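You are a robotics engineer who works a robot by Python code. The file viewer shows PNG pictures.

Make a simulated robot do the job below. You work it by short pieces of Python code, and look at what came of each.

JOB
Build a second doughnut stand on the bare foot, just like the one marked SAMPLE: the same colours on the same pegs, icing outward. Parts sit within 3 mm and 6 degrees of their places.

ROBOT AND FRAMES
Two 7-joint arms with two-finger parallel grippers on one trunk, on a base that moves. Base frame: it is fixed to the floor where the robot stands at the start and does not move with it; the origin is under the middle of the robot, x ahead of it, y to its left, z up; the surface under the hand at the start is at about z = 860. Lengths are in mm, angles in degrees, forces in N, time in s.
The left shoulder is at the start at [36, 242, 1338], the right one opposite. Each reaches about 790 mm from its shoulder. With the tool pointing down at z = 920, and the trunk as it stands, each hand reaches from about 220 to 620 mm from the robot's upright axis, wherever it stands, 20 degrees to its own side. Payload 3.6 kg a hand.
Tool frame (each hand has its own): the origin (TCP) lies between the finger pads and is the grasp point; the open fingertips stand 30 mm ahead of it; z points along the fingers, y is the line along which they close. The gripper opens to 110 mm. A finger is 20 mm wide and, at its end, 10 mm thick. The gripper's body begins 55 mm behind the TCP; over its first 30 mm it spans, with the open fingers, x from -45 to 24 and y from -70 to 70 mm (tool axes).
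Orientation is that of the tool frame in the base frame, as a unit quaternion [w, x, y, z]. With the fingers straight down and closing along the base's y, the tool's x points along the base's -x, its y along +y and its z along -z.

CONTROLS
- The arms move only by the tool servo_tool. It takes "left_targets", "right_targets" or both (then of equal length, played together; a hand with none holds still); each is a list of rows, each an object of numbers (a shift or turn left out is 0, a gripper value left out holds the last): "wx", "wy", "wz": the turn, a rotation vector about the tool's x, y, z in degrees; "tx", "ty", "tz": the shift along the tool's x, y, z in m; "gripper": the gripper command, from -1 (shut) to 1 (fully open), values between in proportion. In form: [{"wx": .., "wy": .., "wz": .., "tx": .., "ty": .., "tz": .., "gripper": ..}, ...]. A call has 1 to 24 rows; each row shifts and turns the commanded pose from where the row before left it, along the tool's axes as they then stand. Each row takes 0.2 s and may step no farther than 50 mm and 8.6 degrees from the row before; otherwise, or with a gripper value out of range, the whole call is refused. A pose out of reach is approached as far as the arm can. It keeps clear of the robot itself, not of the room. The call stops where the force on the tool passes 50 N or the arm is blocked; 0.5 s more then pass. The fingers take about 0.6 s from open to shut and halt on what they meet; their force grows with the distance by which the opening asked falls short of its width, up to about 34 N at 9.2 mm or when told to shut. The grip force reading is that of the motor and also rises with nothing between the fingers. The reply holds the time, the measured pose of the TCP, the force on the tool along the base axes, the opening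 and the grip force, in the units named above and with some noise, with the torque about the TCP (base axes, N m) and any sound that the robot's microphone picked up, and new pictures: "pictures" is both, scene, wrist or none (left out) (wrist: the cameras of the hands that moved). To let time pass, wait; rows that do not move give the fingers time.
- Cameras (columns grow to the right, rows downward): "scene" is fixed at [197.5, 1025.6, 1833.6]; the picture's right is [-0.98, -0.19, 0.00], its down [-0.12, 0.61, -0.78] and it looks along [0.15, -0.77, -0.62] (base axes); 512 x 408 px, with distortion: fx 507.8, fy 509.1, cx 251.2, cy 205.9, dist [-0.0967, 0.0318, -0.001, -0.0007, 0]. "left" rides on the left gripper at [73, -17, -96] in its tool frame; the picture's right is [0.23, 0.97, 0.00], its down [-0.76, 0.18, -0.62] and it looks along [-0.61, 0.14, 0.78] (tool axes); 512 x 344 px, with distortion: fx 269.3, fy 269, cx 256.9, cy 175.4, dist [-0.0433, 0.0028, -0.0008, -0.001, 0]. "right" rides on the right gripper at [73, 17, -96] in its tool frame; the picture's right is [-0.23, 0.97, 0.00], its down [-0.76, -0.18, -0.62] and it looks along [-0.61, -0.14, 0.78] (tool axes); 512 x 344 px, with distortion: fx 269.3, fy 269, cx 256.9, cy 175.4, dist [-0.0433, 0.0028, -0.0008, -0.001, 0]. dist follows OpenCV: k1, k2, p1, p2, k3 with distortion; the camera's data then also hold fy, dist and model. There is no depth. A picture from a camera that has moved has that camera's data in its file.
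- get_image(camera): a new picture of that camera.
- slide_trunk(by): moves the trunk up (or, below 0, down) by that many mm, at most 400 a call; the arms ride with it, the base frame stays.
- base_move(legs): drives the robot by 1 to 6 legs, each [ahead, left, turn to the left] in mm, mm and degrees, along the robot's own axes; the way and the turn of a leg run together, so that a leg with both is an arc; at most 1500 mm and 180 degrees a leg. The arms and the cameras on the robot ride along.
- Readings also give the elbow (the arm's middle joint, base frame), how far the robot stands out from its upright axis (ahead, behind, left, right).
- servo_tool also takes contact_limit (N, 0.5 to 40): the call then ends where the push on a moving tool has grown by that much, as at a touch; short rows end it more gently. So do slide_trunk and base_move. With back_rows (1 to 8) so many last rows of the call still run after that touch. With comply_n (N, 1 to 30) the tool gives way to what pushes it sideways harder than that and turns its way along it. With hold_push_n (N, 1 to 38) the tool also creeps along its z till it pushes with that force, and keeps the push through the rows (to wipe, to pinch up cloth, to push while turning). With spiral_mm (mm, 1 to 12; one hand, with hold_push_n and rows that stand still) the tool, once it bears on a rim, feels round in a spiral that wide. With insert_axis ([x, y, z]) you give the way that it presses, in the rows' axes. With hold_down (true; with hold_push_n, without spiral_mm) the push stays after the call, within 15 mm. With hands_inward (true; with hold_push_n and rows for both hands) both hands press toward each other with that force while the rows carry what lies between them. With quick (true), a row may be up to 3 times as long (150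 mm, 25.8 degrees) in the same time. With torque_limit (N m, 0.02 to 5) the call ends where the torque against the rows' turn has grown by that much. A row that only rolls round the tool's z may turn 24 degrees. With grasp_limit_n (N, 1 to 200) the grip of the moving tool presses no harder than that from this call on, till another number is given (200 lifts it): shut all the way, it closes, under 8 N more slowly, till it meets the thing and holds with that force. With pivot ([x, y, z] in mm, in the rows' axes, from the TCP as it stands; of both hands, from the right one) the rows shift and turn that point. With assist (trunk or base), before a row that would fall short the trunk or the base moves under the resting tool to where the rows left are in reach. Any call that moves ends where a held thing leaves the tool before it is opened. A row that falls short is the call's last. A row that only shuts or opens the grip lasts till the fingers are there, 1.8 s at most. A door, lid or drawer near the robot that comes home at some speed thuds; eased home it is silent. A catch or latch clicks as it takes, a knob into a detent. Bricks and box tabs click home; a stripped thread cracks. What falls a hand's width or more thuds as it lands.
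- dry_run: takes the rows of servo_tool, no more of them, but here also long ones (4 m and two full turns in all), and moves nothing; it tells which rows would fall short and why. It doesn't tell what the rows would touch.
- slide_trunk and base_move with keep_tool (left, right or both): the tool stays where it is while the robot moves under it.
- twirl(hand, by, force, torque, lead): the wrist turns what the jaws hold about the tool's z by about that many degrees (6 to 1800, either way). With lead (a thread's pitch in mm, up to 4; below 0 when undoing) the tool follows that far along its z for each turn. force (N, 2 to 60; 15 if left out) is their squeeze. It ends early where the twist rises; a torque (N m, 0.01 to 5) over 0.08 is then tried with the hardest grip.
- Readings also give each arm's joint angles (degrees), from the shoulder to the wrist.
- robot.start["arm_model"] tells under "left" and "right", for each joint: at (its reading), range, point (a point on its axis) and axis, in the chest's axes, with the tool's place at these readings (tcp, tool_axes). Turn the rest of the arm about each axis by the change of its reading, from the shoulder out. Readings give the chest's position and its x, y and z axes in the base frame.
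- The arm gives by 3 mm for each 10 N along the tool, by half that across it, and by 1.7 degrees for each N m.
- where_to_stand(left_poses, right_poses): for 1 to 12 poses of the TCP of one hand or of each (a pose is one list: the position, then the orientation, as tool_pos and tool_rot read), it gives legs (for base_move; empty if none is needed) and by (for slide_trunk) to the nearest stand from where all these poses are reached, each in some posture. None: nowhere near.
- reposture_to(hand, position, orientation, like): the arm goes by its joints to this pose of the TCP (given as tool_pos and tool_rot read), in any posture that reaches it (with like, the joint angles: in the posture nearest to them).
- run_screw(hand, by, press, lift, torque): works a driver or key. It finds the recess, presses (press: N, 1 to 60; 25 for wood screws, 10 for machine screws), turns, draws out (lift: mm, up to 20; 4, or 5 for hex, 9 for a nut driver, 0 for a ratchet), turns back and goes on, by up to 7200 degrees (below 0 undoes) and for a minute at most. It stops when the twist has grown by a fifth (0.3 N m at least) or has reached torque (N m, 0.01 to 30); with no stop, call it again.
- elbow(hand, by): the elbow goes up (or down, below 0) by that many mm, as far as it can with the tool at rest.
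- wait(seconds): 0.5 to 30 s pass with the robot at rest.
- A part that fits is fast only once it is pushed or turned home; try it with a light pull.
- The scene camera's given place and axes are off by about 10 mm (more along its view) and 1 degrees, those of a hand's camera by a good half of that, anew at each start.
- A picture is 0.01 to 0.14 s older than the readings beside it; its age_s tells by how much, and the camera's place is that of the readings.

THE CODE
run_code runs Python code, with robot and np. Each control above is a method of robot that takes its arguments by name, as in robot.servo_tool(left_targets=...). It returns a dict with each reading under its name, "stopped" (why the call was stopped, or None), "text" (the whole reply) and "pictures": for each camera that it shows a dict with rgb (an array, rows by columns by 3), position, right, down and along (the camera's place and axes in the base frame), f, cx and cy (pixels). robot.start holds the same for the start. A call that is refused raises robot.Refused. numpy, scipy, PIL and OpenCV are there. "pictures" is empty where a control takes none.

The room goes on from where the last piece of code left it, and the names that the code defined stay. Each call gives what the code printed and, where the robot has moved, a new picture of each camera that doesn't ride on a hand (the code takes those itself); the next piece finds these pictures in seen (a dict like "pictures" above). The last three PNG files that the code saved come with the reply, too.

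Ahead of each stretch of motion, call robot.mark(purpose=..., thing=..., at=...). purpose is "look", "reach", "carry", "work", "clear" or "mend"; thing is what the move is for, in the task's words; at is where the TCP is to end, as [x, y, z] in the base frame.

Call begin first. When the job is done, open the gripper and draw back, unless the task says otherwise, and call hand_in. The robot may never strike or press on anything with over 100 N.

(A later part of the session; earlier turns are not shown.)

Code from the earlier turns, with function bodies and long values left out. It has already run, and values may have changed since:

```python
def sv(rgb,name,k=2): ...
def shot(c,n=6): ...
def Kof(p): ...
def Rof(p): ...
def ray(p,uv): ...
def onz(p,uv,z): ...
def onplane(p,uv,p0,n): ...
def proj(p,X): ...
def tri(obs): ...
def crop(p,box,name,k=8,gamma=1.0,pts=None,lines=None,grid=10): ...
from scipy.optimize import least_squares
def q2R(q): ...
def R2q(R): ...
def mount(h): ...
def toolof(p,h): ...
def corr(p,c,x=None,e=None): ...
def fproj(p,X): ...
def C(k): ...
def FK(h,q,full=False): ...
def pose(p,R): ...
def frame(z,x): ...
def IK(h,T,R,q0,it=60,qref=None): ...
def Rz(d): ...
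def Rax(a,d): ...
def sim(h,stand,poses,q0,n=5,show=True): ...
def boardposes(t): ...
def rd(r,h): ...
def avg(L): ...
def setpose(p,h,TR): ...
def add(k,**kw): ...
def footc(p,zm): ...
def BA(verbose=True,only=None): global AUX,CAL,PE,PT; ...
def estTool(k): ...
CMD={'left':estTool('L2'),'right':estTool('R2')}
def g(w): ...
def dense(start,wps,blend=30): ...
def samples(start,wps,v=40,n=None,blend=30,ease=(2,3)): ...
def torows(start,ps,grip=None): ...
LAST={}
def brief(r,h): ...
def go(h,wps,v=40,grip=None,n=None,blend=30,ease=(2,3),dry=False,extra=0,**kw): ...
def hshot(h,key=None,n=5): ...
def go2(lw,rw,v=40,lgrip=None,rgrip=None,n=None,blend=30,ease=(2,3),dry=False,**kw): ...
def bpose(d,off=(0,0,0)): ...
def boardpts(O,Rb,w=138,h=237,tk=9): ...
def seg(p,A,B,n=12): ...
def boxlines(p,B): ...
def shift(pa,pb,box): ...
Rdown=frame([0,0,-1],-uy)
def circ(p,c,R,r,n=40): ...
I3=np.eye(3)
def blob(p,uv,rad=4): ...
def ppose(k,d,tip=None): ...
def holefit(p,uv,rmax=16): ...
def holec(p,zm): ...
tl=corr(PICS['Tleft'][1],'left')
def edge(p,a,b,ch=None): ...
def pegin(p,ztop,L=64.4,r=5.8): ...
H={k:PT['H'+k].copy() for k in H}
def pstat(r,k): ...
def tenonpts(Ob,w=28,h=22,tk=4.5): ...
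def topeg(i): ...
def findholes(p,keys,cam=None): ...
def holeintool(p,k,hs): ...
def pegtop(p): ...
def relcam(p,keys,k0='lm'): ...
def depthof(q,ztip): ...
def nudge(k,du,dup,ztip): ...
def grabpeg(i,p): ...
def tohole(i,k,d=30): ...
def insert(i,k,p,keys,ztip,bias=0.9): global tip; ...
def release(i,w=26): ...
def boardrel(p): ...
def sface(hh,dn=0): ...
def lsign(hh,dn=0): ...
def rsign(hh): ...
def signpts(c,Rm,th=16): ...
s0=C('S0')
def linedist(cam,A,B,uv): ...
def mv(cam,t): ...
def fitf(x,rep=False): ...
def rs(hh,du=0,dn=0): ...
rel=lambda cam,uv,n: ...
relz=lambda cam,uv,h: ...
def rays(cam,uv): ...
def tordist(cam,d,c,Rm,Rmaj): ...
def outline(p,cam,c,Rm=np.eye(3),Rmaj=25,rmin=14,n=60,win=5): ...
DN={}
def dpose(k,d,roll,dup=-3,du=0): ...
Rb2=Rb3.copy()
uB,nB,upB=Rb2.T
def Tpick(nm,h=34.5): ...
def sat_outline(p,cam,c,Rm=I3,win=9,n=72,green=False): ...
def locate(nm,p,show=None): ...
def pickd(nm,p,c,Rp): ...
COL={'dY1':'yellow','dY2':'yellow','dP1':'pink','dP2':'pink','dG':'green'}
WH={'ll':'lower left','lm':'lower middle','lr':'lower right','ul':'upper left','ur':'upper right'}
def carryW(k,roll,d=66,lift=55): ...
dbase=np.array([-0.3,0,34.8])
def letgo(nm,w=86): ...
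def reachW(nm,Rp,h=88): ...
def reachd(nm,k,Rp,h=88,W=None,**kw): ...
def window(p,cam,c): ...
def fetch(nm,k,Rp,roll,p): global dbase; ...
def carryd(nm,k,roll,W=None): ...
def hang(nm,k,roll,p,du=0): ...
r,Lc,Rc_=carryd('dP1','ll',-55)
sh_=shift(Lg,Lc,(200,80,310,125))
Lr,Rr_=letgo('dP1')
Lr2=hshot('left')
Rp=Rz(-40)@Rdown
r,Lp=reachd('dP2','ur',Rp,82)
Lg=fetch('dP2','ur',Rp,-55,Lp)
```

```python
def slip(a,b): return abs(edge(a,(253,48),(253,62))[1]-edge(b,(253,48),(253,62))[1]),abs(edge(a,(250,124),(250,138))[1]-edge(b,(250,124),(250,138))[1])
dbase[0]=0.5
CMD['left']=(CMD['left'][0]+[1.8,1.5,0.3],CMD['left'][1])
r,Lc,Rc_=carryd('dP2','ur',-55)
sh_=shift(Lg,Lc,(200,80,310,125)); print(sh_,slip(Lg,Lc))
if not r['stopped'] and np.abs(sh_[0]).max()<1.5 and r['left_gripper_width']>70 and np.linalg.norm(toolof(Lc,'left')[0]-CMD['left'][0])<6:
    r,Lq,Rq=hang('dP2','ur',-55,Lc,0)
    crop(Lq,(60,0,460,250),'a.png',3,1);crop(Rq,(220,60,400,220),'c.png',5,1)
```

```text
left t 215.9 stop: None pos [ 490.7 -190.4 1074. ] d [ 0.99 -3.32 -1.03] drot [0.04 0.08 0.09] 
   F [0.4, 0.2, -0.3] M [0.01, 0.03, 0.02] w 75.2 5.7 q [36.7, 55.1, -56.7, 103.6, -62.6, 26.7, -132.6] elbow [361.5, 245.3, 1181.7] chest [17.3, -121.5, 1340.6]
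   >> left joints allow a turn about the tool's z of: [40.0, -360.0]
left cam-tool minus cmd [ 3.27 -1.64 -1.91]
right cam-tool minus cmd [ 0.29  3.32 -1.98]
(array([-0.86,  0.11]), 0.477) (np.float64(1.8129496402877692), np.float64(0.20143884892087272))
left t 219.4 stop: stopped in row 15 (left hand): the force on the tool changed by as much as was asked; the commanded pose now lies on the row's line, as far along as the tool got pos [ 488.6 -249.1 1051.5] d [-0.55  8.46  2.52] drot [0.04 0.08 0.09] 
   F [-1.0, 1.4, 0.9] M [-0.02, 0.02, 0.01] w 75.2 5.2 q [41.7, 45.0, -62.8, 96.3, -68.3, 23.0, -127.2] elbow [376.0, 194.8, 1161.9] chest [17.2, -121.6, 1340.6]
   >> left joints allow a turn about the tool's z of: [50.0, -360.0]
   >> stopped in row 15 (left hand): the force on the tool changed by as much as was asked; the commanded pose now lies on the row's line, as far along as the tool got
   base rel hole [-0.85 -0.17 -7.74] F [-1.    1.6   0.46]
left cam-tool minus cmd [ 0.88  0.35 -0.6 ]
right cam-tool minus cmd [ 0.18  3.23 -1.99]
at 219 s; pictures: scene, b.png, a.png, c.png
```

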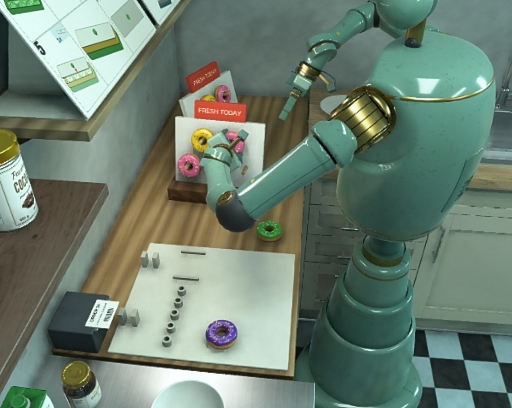

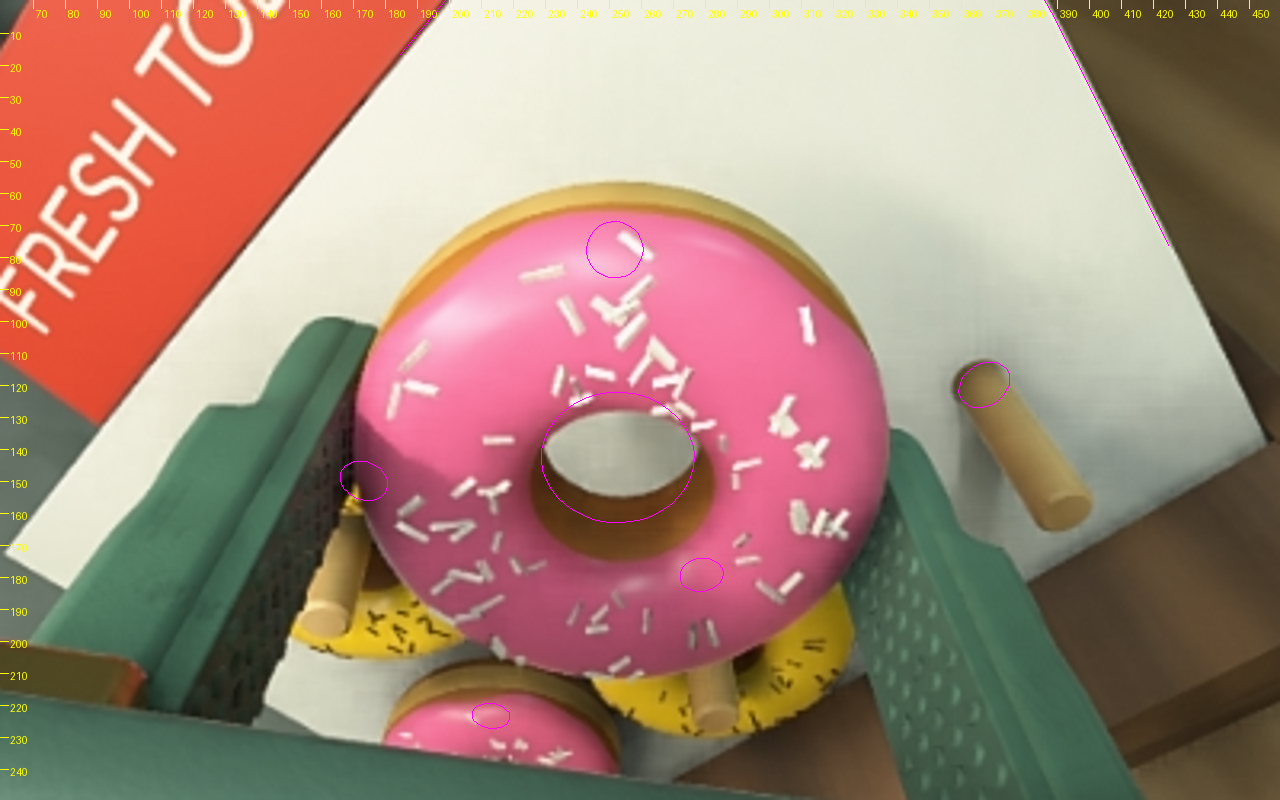

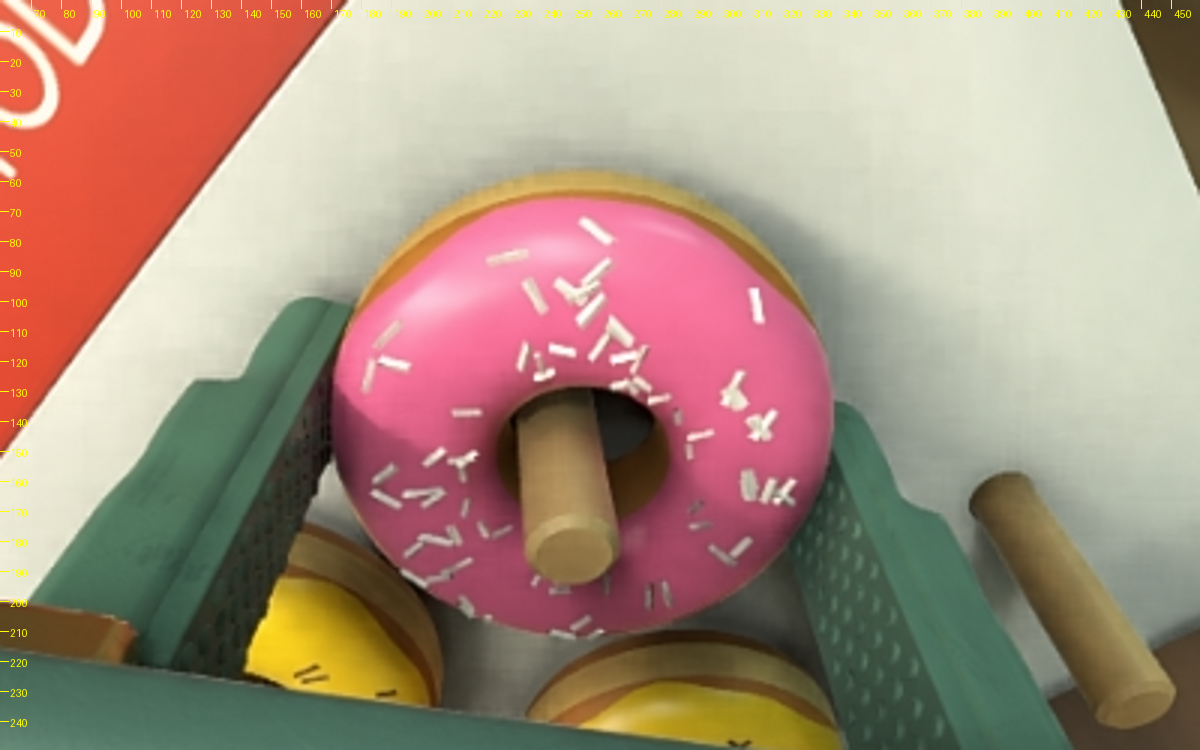

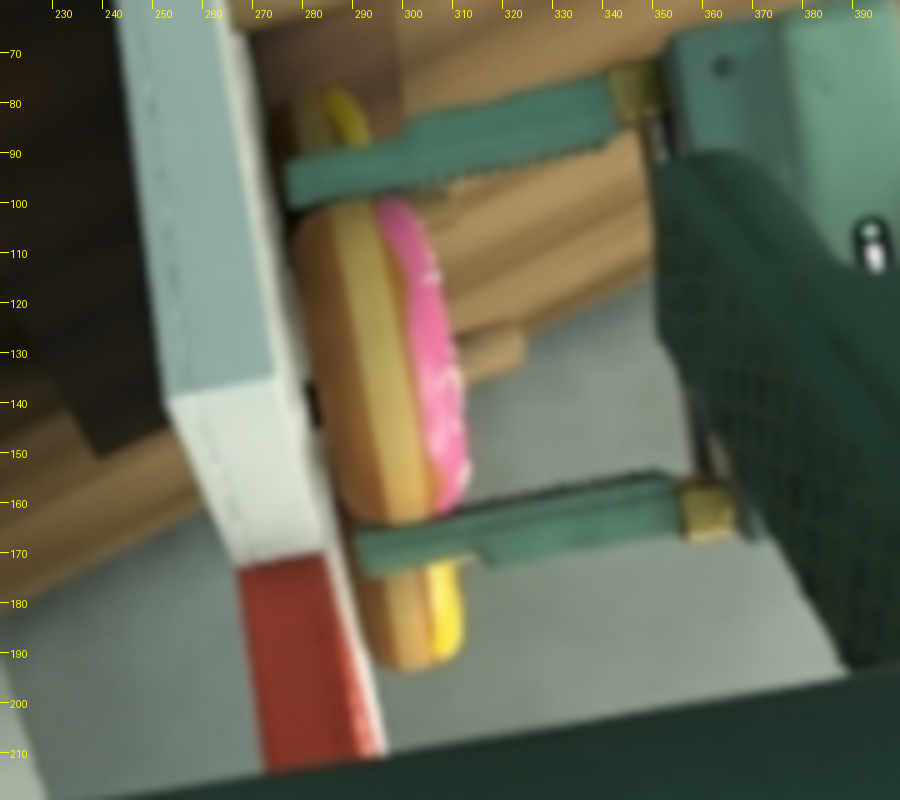

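```python
def pushon(k,dup=0.8,du=0,dist=8):
    T,R=CMD['left']; T2=T+upB*dup+uB*du
    r=go('left',[(T2-nB*1,R),(T2-nB*dist,R)],v=2,ease=(0,0),blend=0.2,contact_limit=3)
    T,R=rd(r,'left'); print('   base rel hole',Rb2.T@(T+R@dbase-H[k]),'F',Rb2.T@r['left_wrist_force'])
    return r,hshot('left'),hshot('right')
r,Lq,Rq=pushon('ur',0.7,-0.3)
crop(Lq,(60,0,460,250),'a.png',3,1);crop(Rq,(240,60,360,220),'c.png',7,1)
```

```text
left t 220.8 stop: stopped in row 4 (left hand): the force on the tool changed by as much as was asked; the commanded pose now lies on the row's line, as far along as the tool got pos [ 488.1 -251.9 1050.7] d [-0.17  5.06  0.83] drot [-0.07  0.02  0.03] 
   F [2.4, -0.5, 2.2] M [-0.06, 0.02, 0.08] w 75.2 5.3 q [41.8, 44.6, -63.0, 96.1, -68.6, 22.7, -126.9] elbow [375.9, 193.0, 1162.2] chest [17.4, -121.7, 1340.6]
   >> left joints allow a turn about the tool's z of: [50.0, -360.0]
   >> stopped in row 4 (left hand): the force on the tool changed by as much as was asked; the commanded pose now lies on the row's line, as far along as the tool got
   base rel hole [-1.33 -3.09 -7.66] F [2.41 0.16 2.24]
left cam-tool minus cmd [2.82 0.75 0.04]
right cam-tool minus cmd [ 0.28  3.12 -2.  ]
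at 221 s; pictures: scene, a.png, c.png
```

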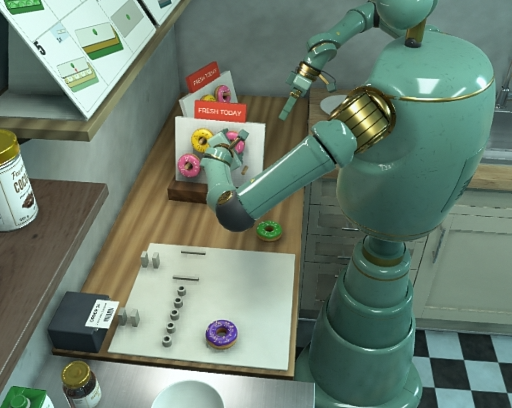

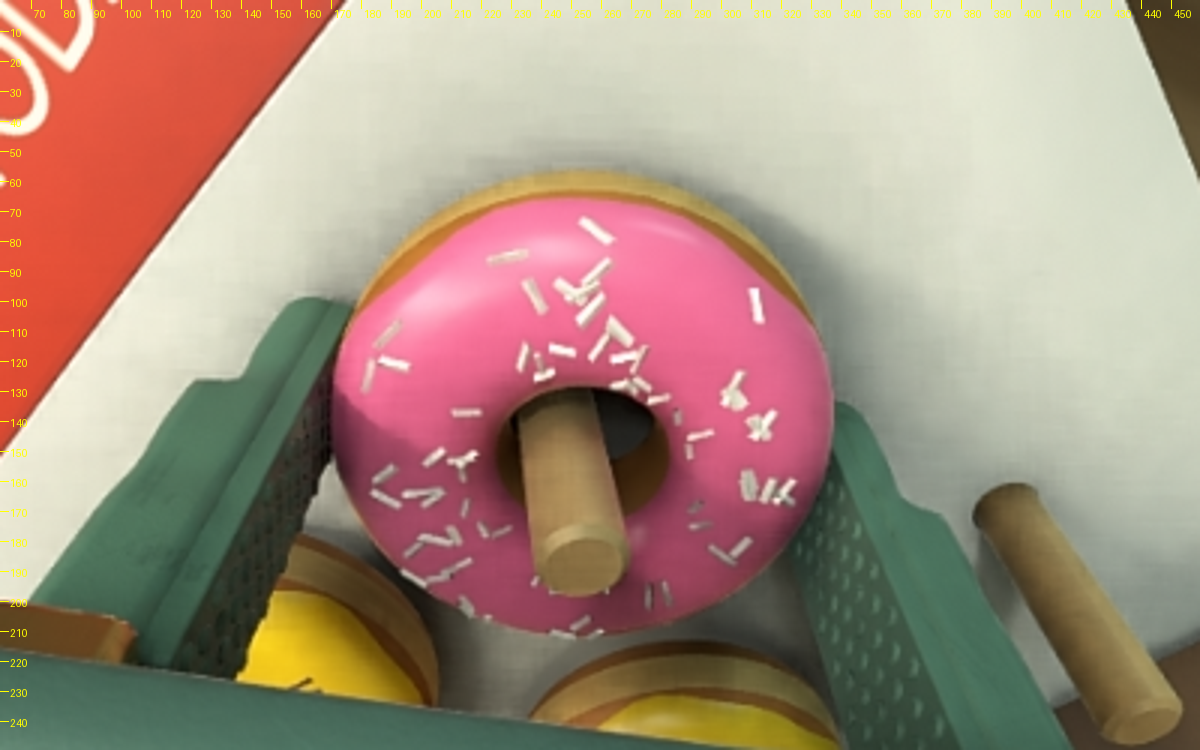

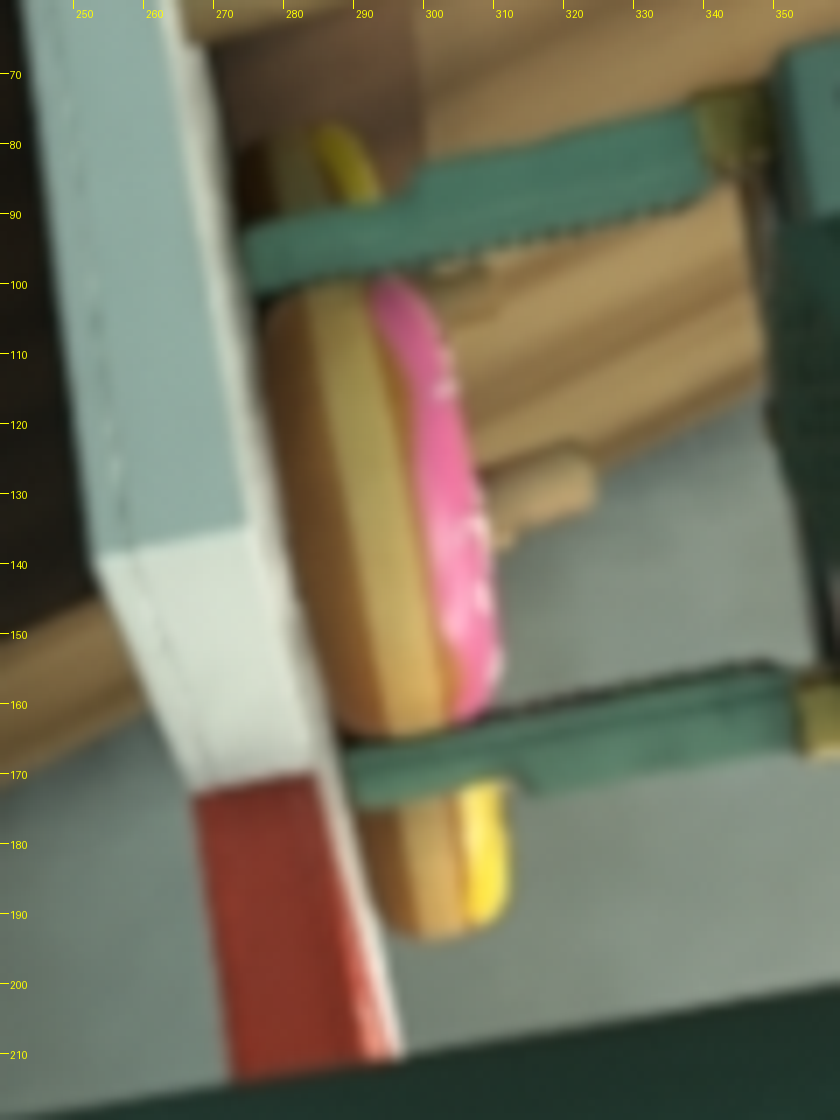

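```python
T,R=CMD['left']
r=go('left',[(T+uB*0.7+upB*0.5-nB*1.6,R)],n=2,ease=(0,0),extra=2)
T,R=rd(r,'left'); print('   base rel hole',Rb2.T@(T+R@dbase-H['ur']),'F',Rb2.T@r['left_mean force'])
Lq2=hshot('left');Rq2=hshot('right'); print(shift(Rq,Rq2,(285,105,312,160)),shift(Rq,Rq2,(245,60,275,150)))
crop(Lq2,(60,0,460,250),'a.png',3,1);crop(Rq2,(240,60,360,220),'c.png',7,1)
```

```text
left t 221.6 stop: None pos [ 489.1 -252.1 1050.1] d [ 0.31  1.48 -0.62] drot [0. 0. 0.] 
   F [-0.1, 0.0, 0.9] M [-0.03, 0.0, -0.01] w 75.2 4.9 q [41.9, 44.4, -63.0, 95.8, -68.6, 22.9, -127.0] elbow [376.7, 186.9, 1163.9] chest [17.2, -121.6, 1340.6]
   >> left_mean force: [0.3, 0.59, 1.5]
   >> right_mean force: [0.17, 0.0, 0.09]
   >> left joints allow a turn about the tool's z of: [50.0, -360.0]
   base rel hole [-0.33 -3.45 -8.18] F [0.3  1.   1.27]
left cam-tool minus cmd [ 1.47  1.03 -0.28]
right cam-tool minus cmd [ 0.18  3.23 -1.99]
(array([-0.92,  0.45]), 0.996) (array([-0.2 ,  0.15]), 0.998)
at 222 s; pictures: scene, a.png, c.png
```

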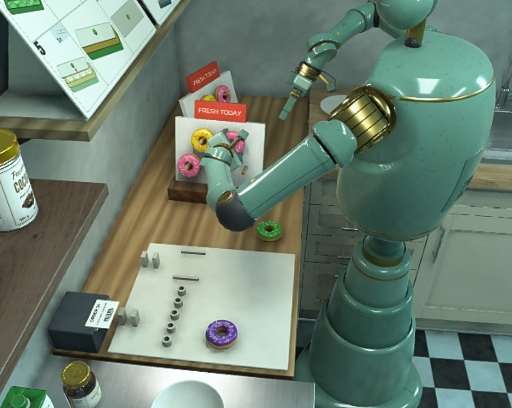

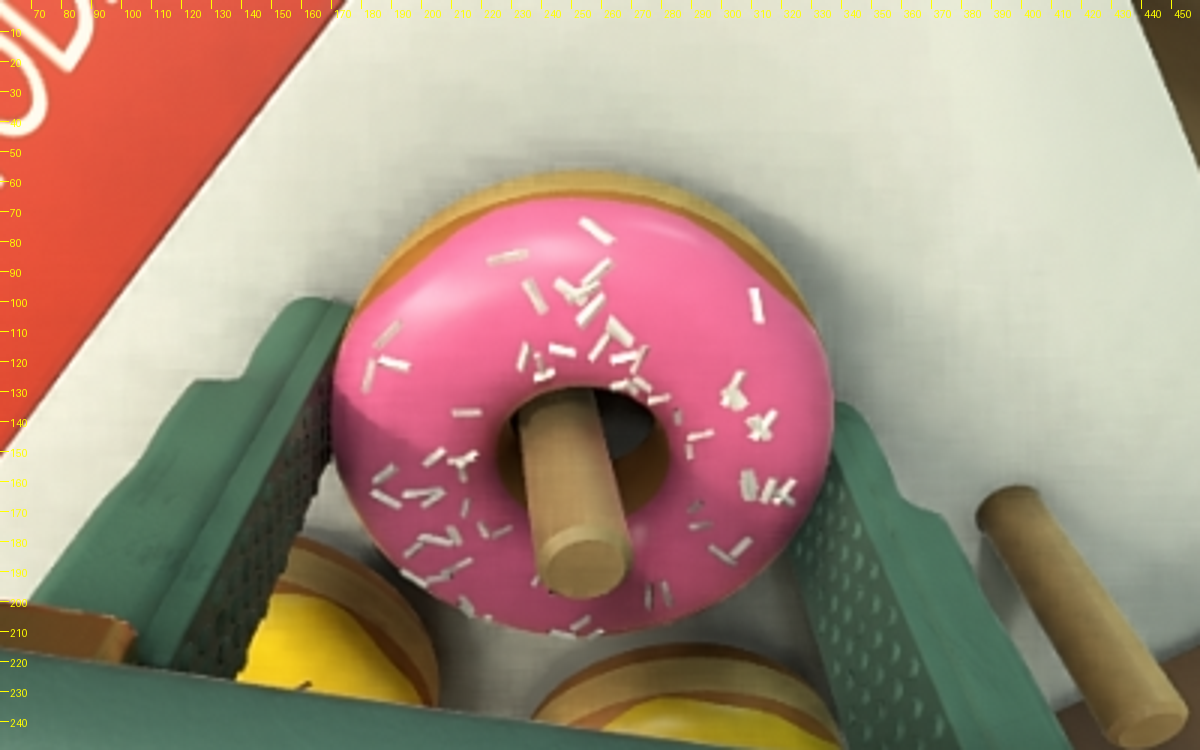

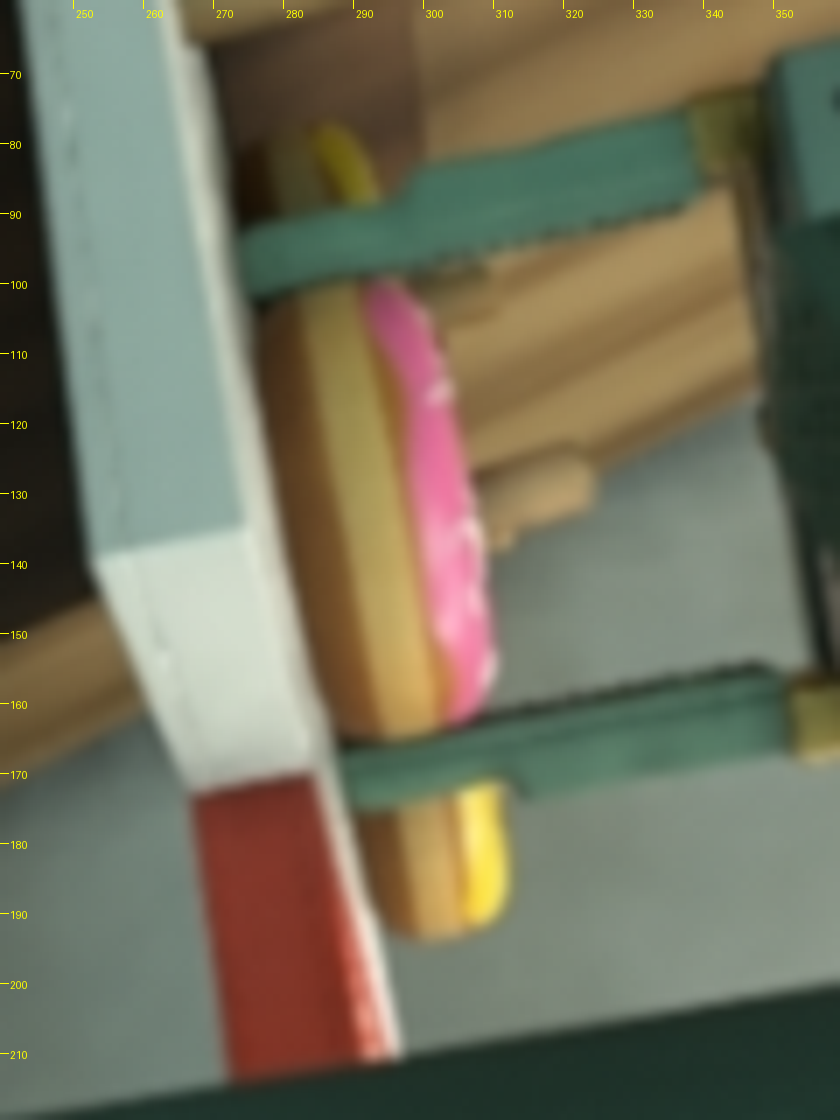

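```python
Lr,Rr_=letgo('dP2')
crop(Lr,(0,0,512,344),'b.png',2.5,1); crop(Rr_,(220,20,400,220),'c.png',4,1)
print(CMD['left'], dbase)
```

```text
left t 224.0 stop: None pos [ 487.9 -190.3 1070.7] d [-1.14  0.06  1.01] drot [ 0.48  0.09 -0.06] 
   F [-0.1, -0.3, 0.2] M [0.0, 0.0, 0.0] w 86.2 0.1 q [36.2, 54.9, -56.5, 103.6, -63.9, 26.7, -131.7] elbow [361.0, 246.0, 1181.8] chest [17.3, -121.7, 1340.6]
   >> left joints allow a turn about the tool's z of: [40.0, -360.0]
left cam-tool minus cmd [0.56 1.58 0.24]
right cam-tool minus cmd [ 0.28  3.24 -1.99]
(array([ 489.04, -190.36, 1069.69]), array([[-0.82, -0.57, -0.  ],
       [-0.16,  0.24, -0.96],
       [ 0.55, -0.78, -0.29]])) [ 0.5   0.   34.84]
at 224 s; pictures: scene, b.png, c.png
```

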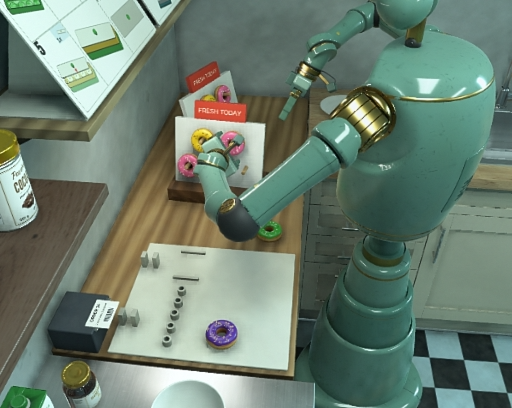

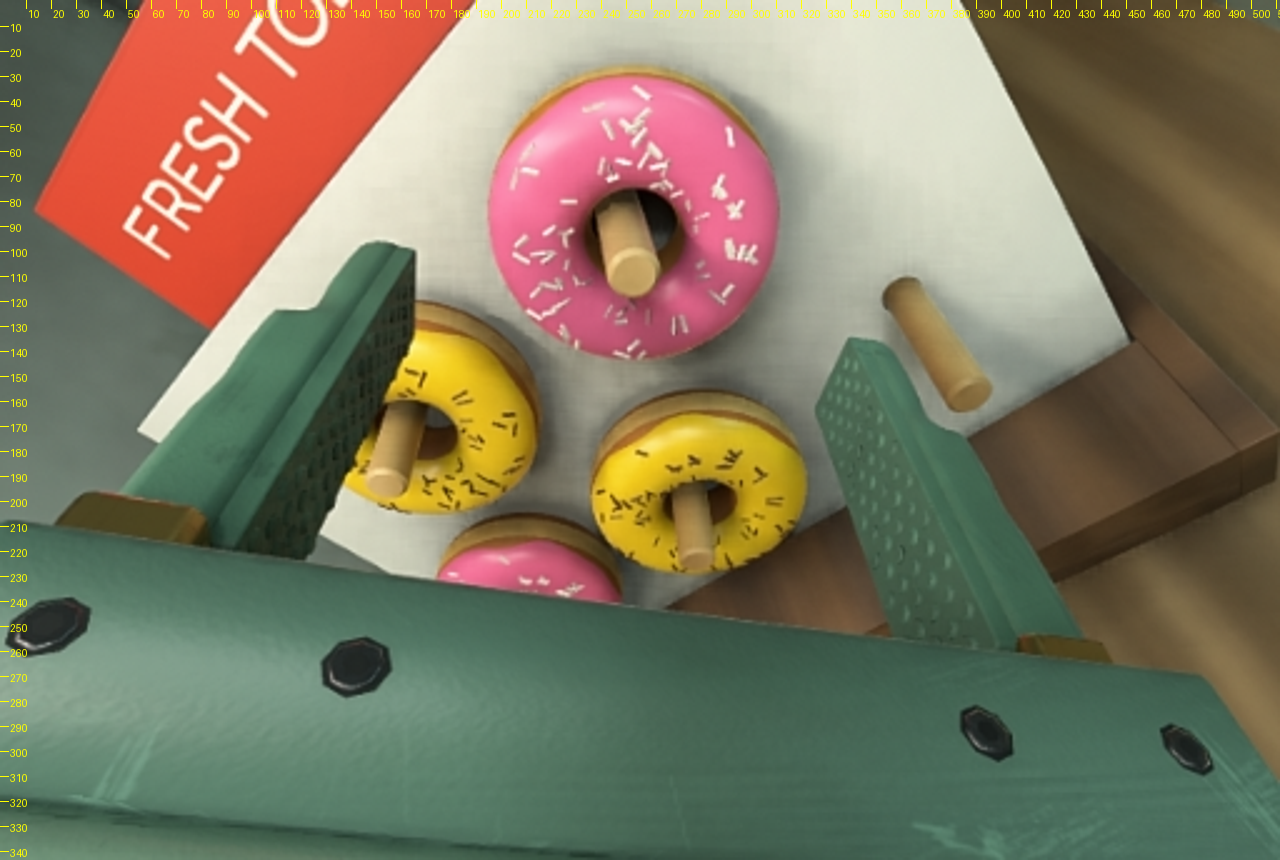

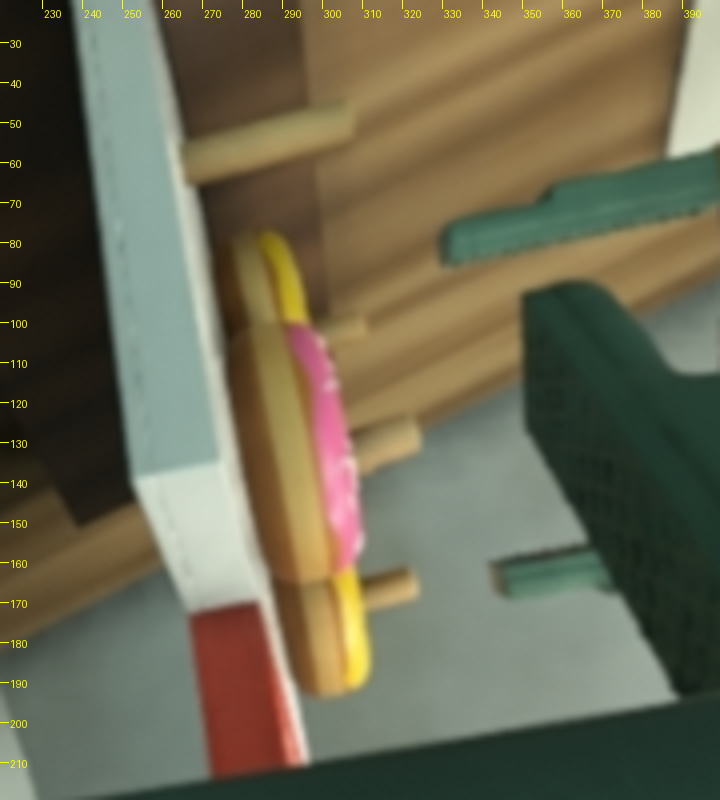

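```python
S=seen['scene']
crop(S,(230,200,310,260),'a.png',10,1,lines=[circ(s0,DN['dG']+[0,0,15.5],I3,37.8),circ(s0,DN['dG']+[0,0,31],I3,22.3)])
def handpts():
    P=[]
    for x in (-10,10):
        for y in (-60,-45,45,60):
            for z in (30,0,-30): P.append((x,y,z))
    for x in (-45,24):
        for y in (-70,0,70):
            for z in (-55,-85,-120): P.append((x,y,z))
    for x in (55,100):
        for y in (-65,-17,30):
            for z in (-75,-125): P.append((x,y,z))
    return np.array(P,float)
HP=handpts()
def clear(start,W,v,blend,ease,withd=False):
    ps=samples(start,W,v,None,blend,ease); out=[]
    P=HP
    if withd: P=np.vstack([HP,[(38*np.cos(a),38*np.sin(a),z) for a in np.arange(0,6.28,0.4) for z in (10,30)]])
    for T,R in ps:
        Q=T+P@R.T; B=(Q-H['lm'])@Rb2
        m=(abs(B[:,0])<160)
        out.append((round(B[m,1].min()) if m.any() else None, round(Q[:,2].min())))
    return out
for yaw in (60,90,110):
    Rp=Rz(yaw)@Rdown
    W=reachW('dG',Rp)
    print(yaw); go('left',W,v=38,blend=60,ease=(1,4),dry=True); print(clear(CMD['left'],W,38,60,(1,4)))
    keep=CMD['left']
    CMD['left']=(Tpick('dG'),Rp); W2=carryW('lr',55); print(clear(CMD['left'],W2,34,45,(2,4),True)); CMD['left']=keep
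    go('left',W+[(Tpick('dG'),Rp)]+W2+[dpose('lr',-3,55,-7)],v=38,blend=10,dry=True)
print(CMD['right'])
```

```text
60
21 rows
every row is in reach
[(68, 1005), (71, 1003), (73, 1000), (76, 997), (78, 994), (80, 991), (82, 988), (84, 985), (91, 982), (94, 979), (96, 976), (114, 973), (112, 970), (112, 967), (112, 963), (114, 959), (117, 955), (121, 951), (122, 940), (121, 927), (120, 920)]
[(108, 877), (114, 899), (123, 919), (126, 923), (123, 926), (116, 929), (115, 933), (113, 936), (109, 939), (103, 940), (104, 939), (106, 940), (108, 942), (105, 941), (91, 935), (78, 932), (71, 930)]
37 rows
every row is in reach
90
24 rows
every row is in reach
[(67, 1005), (68, 1003), (69, 1003), (70, 1001), (71, 999), (72, 997), (72, 995), (73, 993), (74, 991), (75, 989), (76, 987), (78, 984), (79, 982), (81, 979), (83, 975), (98, 969), (101, 964), (105, 959), (150, 955), (158, 952), (118, 950), (119, 940), (163, 927), (163, 920)]
[(134, 877), (140, 899), (144, 919), (128, 923), (125, 924), (109, 927), (97, 929), (98, 933), (100, 936), (101, 938), (102, 938), (103, 938), (105, 939), (108, 941), (105, 941), (91, 936), (78, 932), (71, 930)]
41 rows
every row is in reach
110
26 rows
every row is in reach
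[(66, 1004), (67, 1002), (67, 1001), (67, 1001), (67, 1001), (67, 1000), (67, 999), (68, 998), (68, 996), (69, 995), (70, 993), (72, 991), (73, 989), (75, 986), (77, 979), (80, 973), (83, 968), (87, 963), (91, 959), (95, 956), (100, 953), (105, 951), (110, 950), (111, 940), (110, 927), (109, 920)]
[(97, 877), (103, 898), (107, 919), (105, 922), (103, 923), (101, 925), (100, 927), (97, 929), (98, 932), (99, 935), (101, 937), (101, 937), (103, 937), (104, 938), (106, 939), (108, 941), (105, 940), (90, 935), (77, 932), (71, 930)]
44 rows
every row is in reach
(array([ 326.44, -329.77, 1156.18]), array([[-0.9 ,  0.  ,  0.43],
       [ 0.13,  0.96,  0.26],
       [-0.41,  0.29, -0.87]]))
at 224 s; pictures: scene, a.png
```

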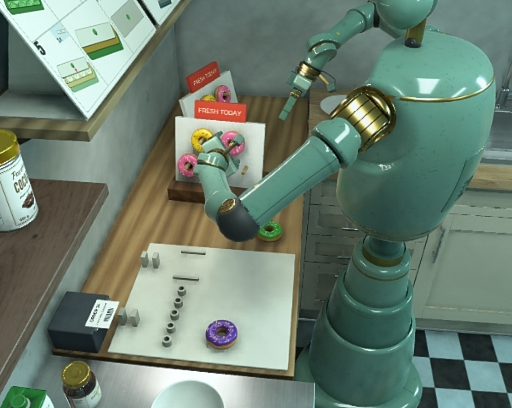

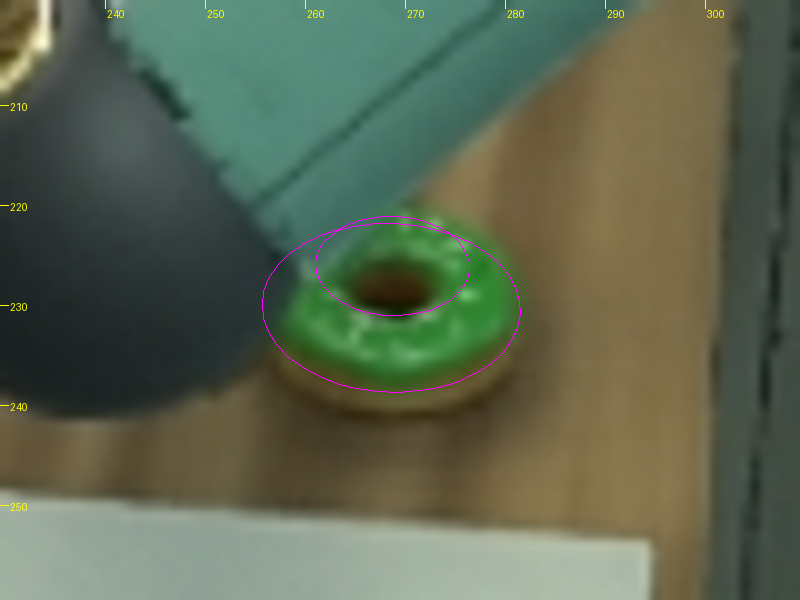

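```python
Rp=Rz(65)@Rdown
W=reachW('dG',Rp); W[0]=(W[0][0]+[0,20,0],W[0][1])
r,Lp=reachd('dG','lr',Rp,W=W)
c,ok=locate('dG',Lp,'a.png'); print(c,ok)
crop(Lp,(0,0,512,344),'b.png',2,1)
```

```text
left t 229.1 stop: None pos [343.  -78.2 947.6] d [ 0.5   2.57 -2.  ] drot [ 0.    0.   -0.07] 
   F [-0.6, -0.2, 0.4] M [-0.01, -0.01, -0.03] w 94.2 0.1 q [80.3, 43.8, -120.7, 125.2, 79.3, -76.7, -61.8] elbow [437.5, 156.1, 1273.0] chest [17.3, -121.8, 1340.2]
   >> left joints allow a turn about the tool's z of: [110.0, -230.0]
left cam-tool minus cmd [-0.11  3.5  -2.91]
   dG shift [-1.96  1.26] R 37.17892189491754 inl 49 72
[340.54 -79.51 861.6 ] 0.6805555555555556
at 229 s; pictures: scene, a.png, b.png
```

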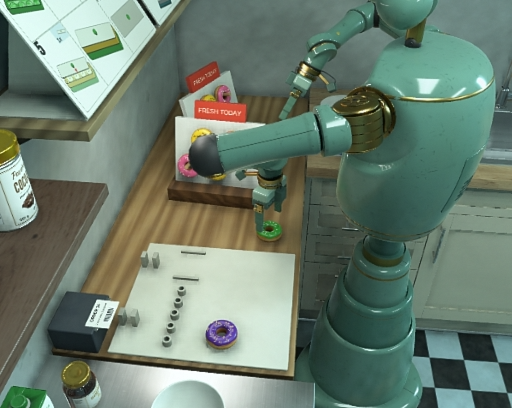

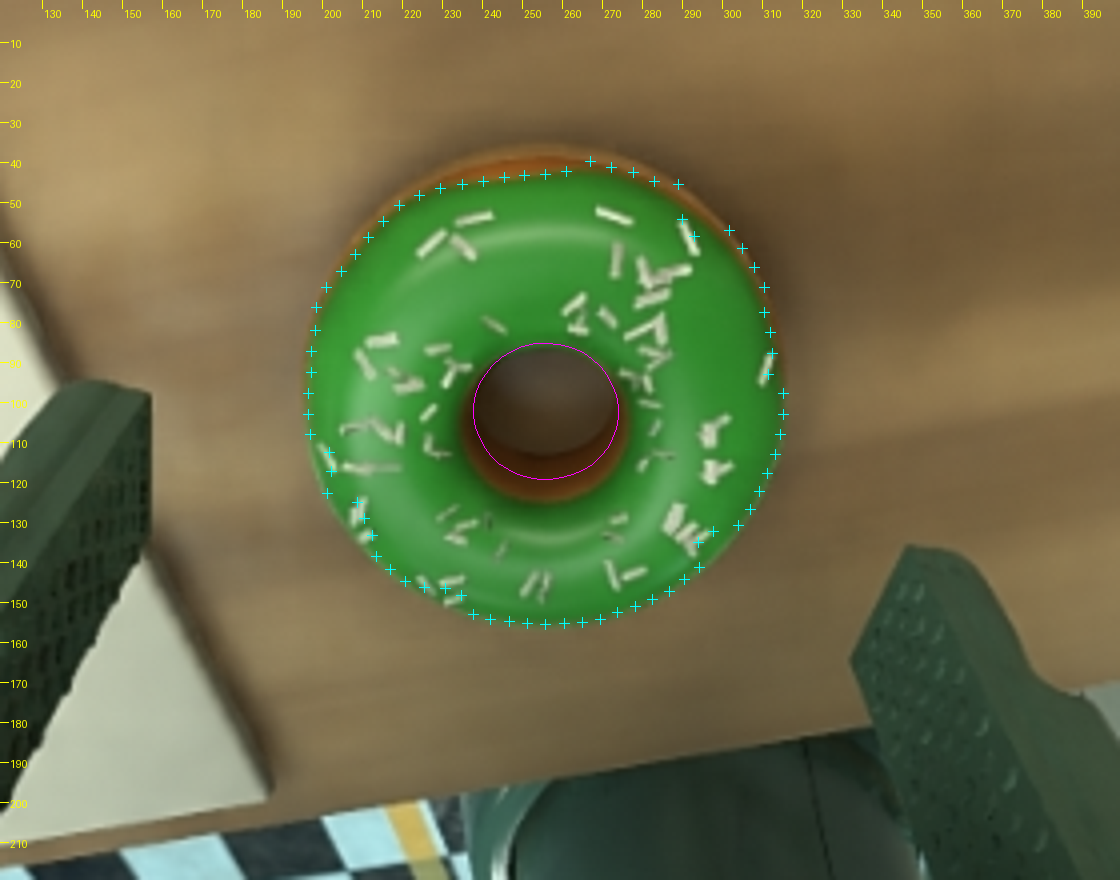

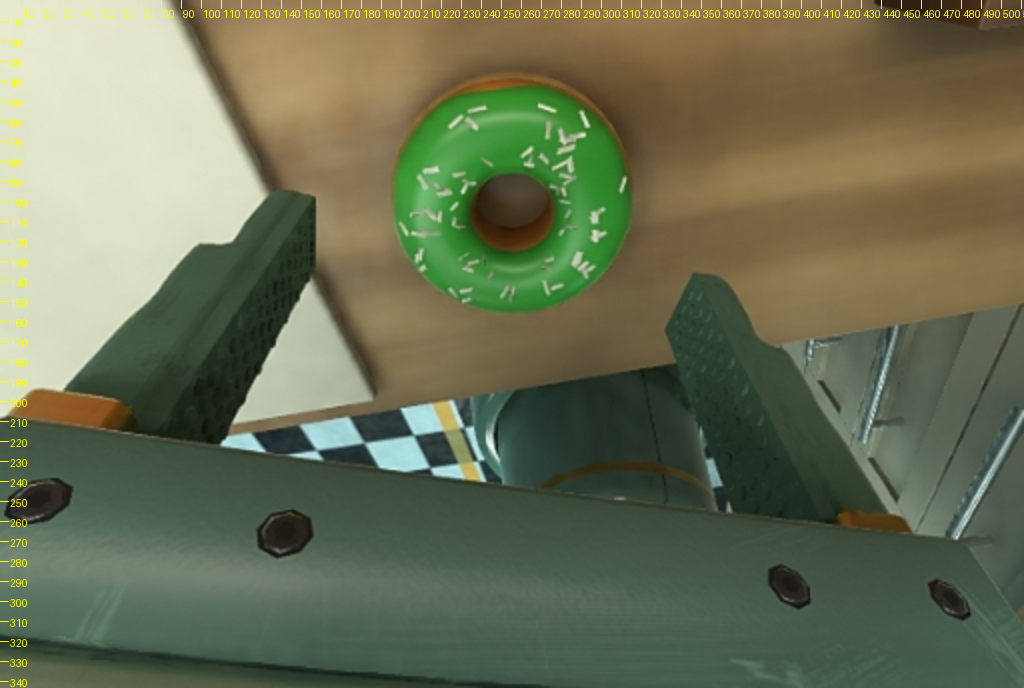

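```python
Lp=hshot('left'); cam=corr(Lp,'left')
c0=c+[0,0,15.5]
pts=sat_outline(Lp,cam,c0,win=5,green=True); pts=np.array(pts); pts=pts[pts[:,1]>92]
man=np.array([(255,35.3),(240,36.8),(228,41.3),(216,49.5),(206,60.5),(199,74),(270,37),(285,43),(298,52.5),(308,65),(314,80)])
pts=np.vstack([pts,man,man]); d=rays(cam,pts)
s=least_squares(lambda x:tordist(cam,d,np.r_[x[:2],c0[2]],I3,x[2])-15.5,np.r_[c0[:2],22.3],loss='cauchy',f_scale=0.6)
print(s.x, s.x[2]+15.5,(abs(s.fun)<1).mean(), Rp.T@np.r_[s.x[:2]-c0[:2],0])
cG=np.r_[s.x[:2],DN['dG'][2]]
crop(Lp,(170,15,340,175),'a.png',6,1,pts=pts,lines=[circ(cam,cG+[0,0,15.5],I3,11.5)])
keep=CMD['left']
for roll in (55,):
    CMD['left']=(Tpick('dG'),Rp); W2=carryW('lr',roll); CMD['left']=keep
    go('left',[(Tpick('dG'),Rp)]+W2+[dpose('lr',-9,roll,-7)],v=30,blend=10,dry=True)
print([j['range'] for j in robot.start['arm_model']['left']['joints']] if 'joints' in robot.start['arm_model']['left'] else robot.start['arm_model']['left'])
```

```text
left cam-tool minus cmd [-0.11  3.5  -2.91]
[341.65 -79.49  22.48] 37.977431514835914 0.8253968253968254 [ 1.03 -0.43  0.  ]
23 rows
every row is in reach
{'at': [93.38, 48.43, -87.28, 136.35, -123.8, 112.09, -128.45], 'range': [[-66.0, 170.0], [-23.0, 147.0], [-147.0, 147.0], [2.0, 144.0], [-164.0, 164.0], [-164.0, 164.0], [-172.0, 172.0]], 'point': [[19.4, 173.6, 0.2], [19.4, 241.6, 0.3], [81.4, 311.7, 3.9], [247.8, 455.7, 15.2], [279.9, 364.8, 21.1], [286.5, 169.1, 27.9], [288.9, 169.1, -27.0]], 'axis': [[0.0, -1.0, -0.0001], [-0.0593, -0.0001, 0.9982], [-0.6624, -0.7481, -0.0394], [0.0947, -0.0314, -0.995], [-0.0337, 0.9988, -0.0347], [0.6535, 0.5412, 0.5292], [-0.0447, 0.0013, 0.999]], 'slides': [False, False, False, False, False, False, False], 'tcp': [295.0, 168.9, -161.9], 'tool_axes':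 [[-0.999, -0.003, -0.0447], [-0.0029, 1.0, -0.0015], [0.0447, -0.0013, -0.999]]}
at 229 s; pictures: scene, a.png
```

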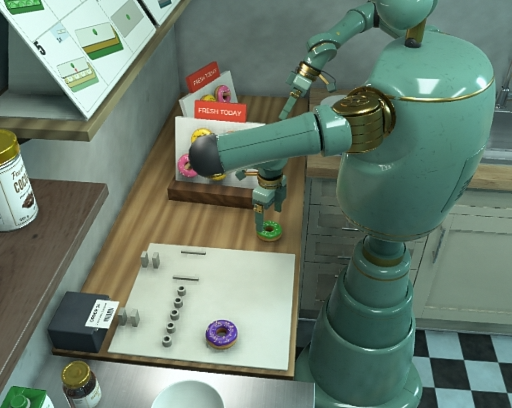

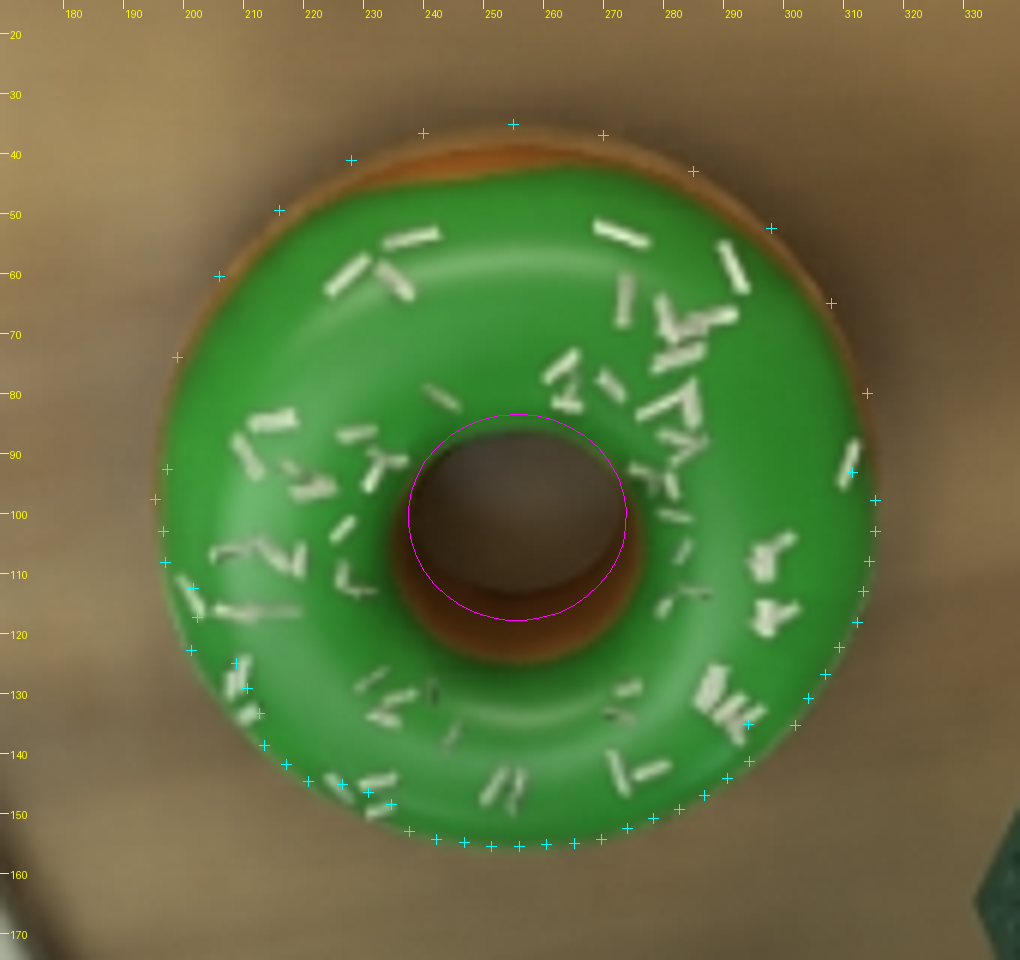

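```python
Lg_prev=Lg
robot.mark(purpose='reach',thing='green doughnut for the lower right peg',at=(cG+[0,0,34.5]).tolist())
r,Lg=pickd('dG',Lp,cG,Rp)
assert 70<r['left_gripper_width']<80
dbase=np.array([0,0,toolof(Lg,'left')[0][2]-DN['dG'][2]]); print(dbase)
crop(Lg,(60,0,460,250),'a.png',3.2,1,lines=[circ(tl,[0,0,dbase[2]-15.8],I3,11.5)])
r,Lc,Rc_=carryd('dG','lr',55)
```

```text
left t 230.4 stop: None pos [340.9 -80.2 895.6] d [-0.75 -0.71 -0.5 ] drot [ 0.14 -0.49  0.05] 
   F [-0.1, 0.3, 0.2] M [-0.01, -0.01, 0.03] w 91.2 0.0 q [73.2, 40.6, -121.3, 117.6, 72.1, -72.5, -63.0] elbow [436.7, 143.9, 1243.5] chest [17.3, -121.7, 1340.2]
   >> left joints allow a turn about the tool's z of: [120.0, -240.0]
left t 231.7 stop: None pos [341.  -80.4 895.6] d [-0.65 -0.91 -0.5 ] drot [ 0.16 -0.38  0.05] 
   F [0.1, 0.1, 0.4] M [-0.03, 0.02, 0.01] w 75.1 8.2 q [73.2, 40.5, -121.3, 117.6, 72.2, -72.5, -63.1] elbow [436.7, 143.9, 1243.5] chest [17.4, -121.7, 1340.2]
   >> left_mean force: [-0.07, -0.07, 0.2]
   >> right_mean force: [0.14, 0.03, -0.05]
   >> left joints allow a turn about the tool's z of: [120.0, -240.0]
left cam-tool minus cmd [0.74 0.26 0.36]
[ 0.    0.   34.43]
left t 235.7 stop: None pos [ 443.1 -163.6  995. ] d [-1.48 -0.66  1.29] drot [ 0.13 -0.07  0.16] 
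   F [0.2, 0.5, -0.2] M [0.01, -0.04, -0.01] w 75.1 7.3 q [62.5, 57.5, -108.5, 102.1, 38.1, 24.3, -118.7] elbow [398.5, 234.4, 1235.4] chest [17.4, -121.5, 1340.2]
   >> left joints allow a turn about the tool's z of: [140.0, -310.0]
left cam-tool minus cmd [-0.28  0.14  0.62]
right cam-tool minus cmd [ 0.28  3.43 -1.89]
at 236 s; pictures: scene, a.png, b.png, c.png
```

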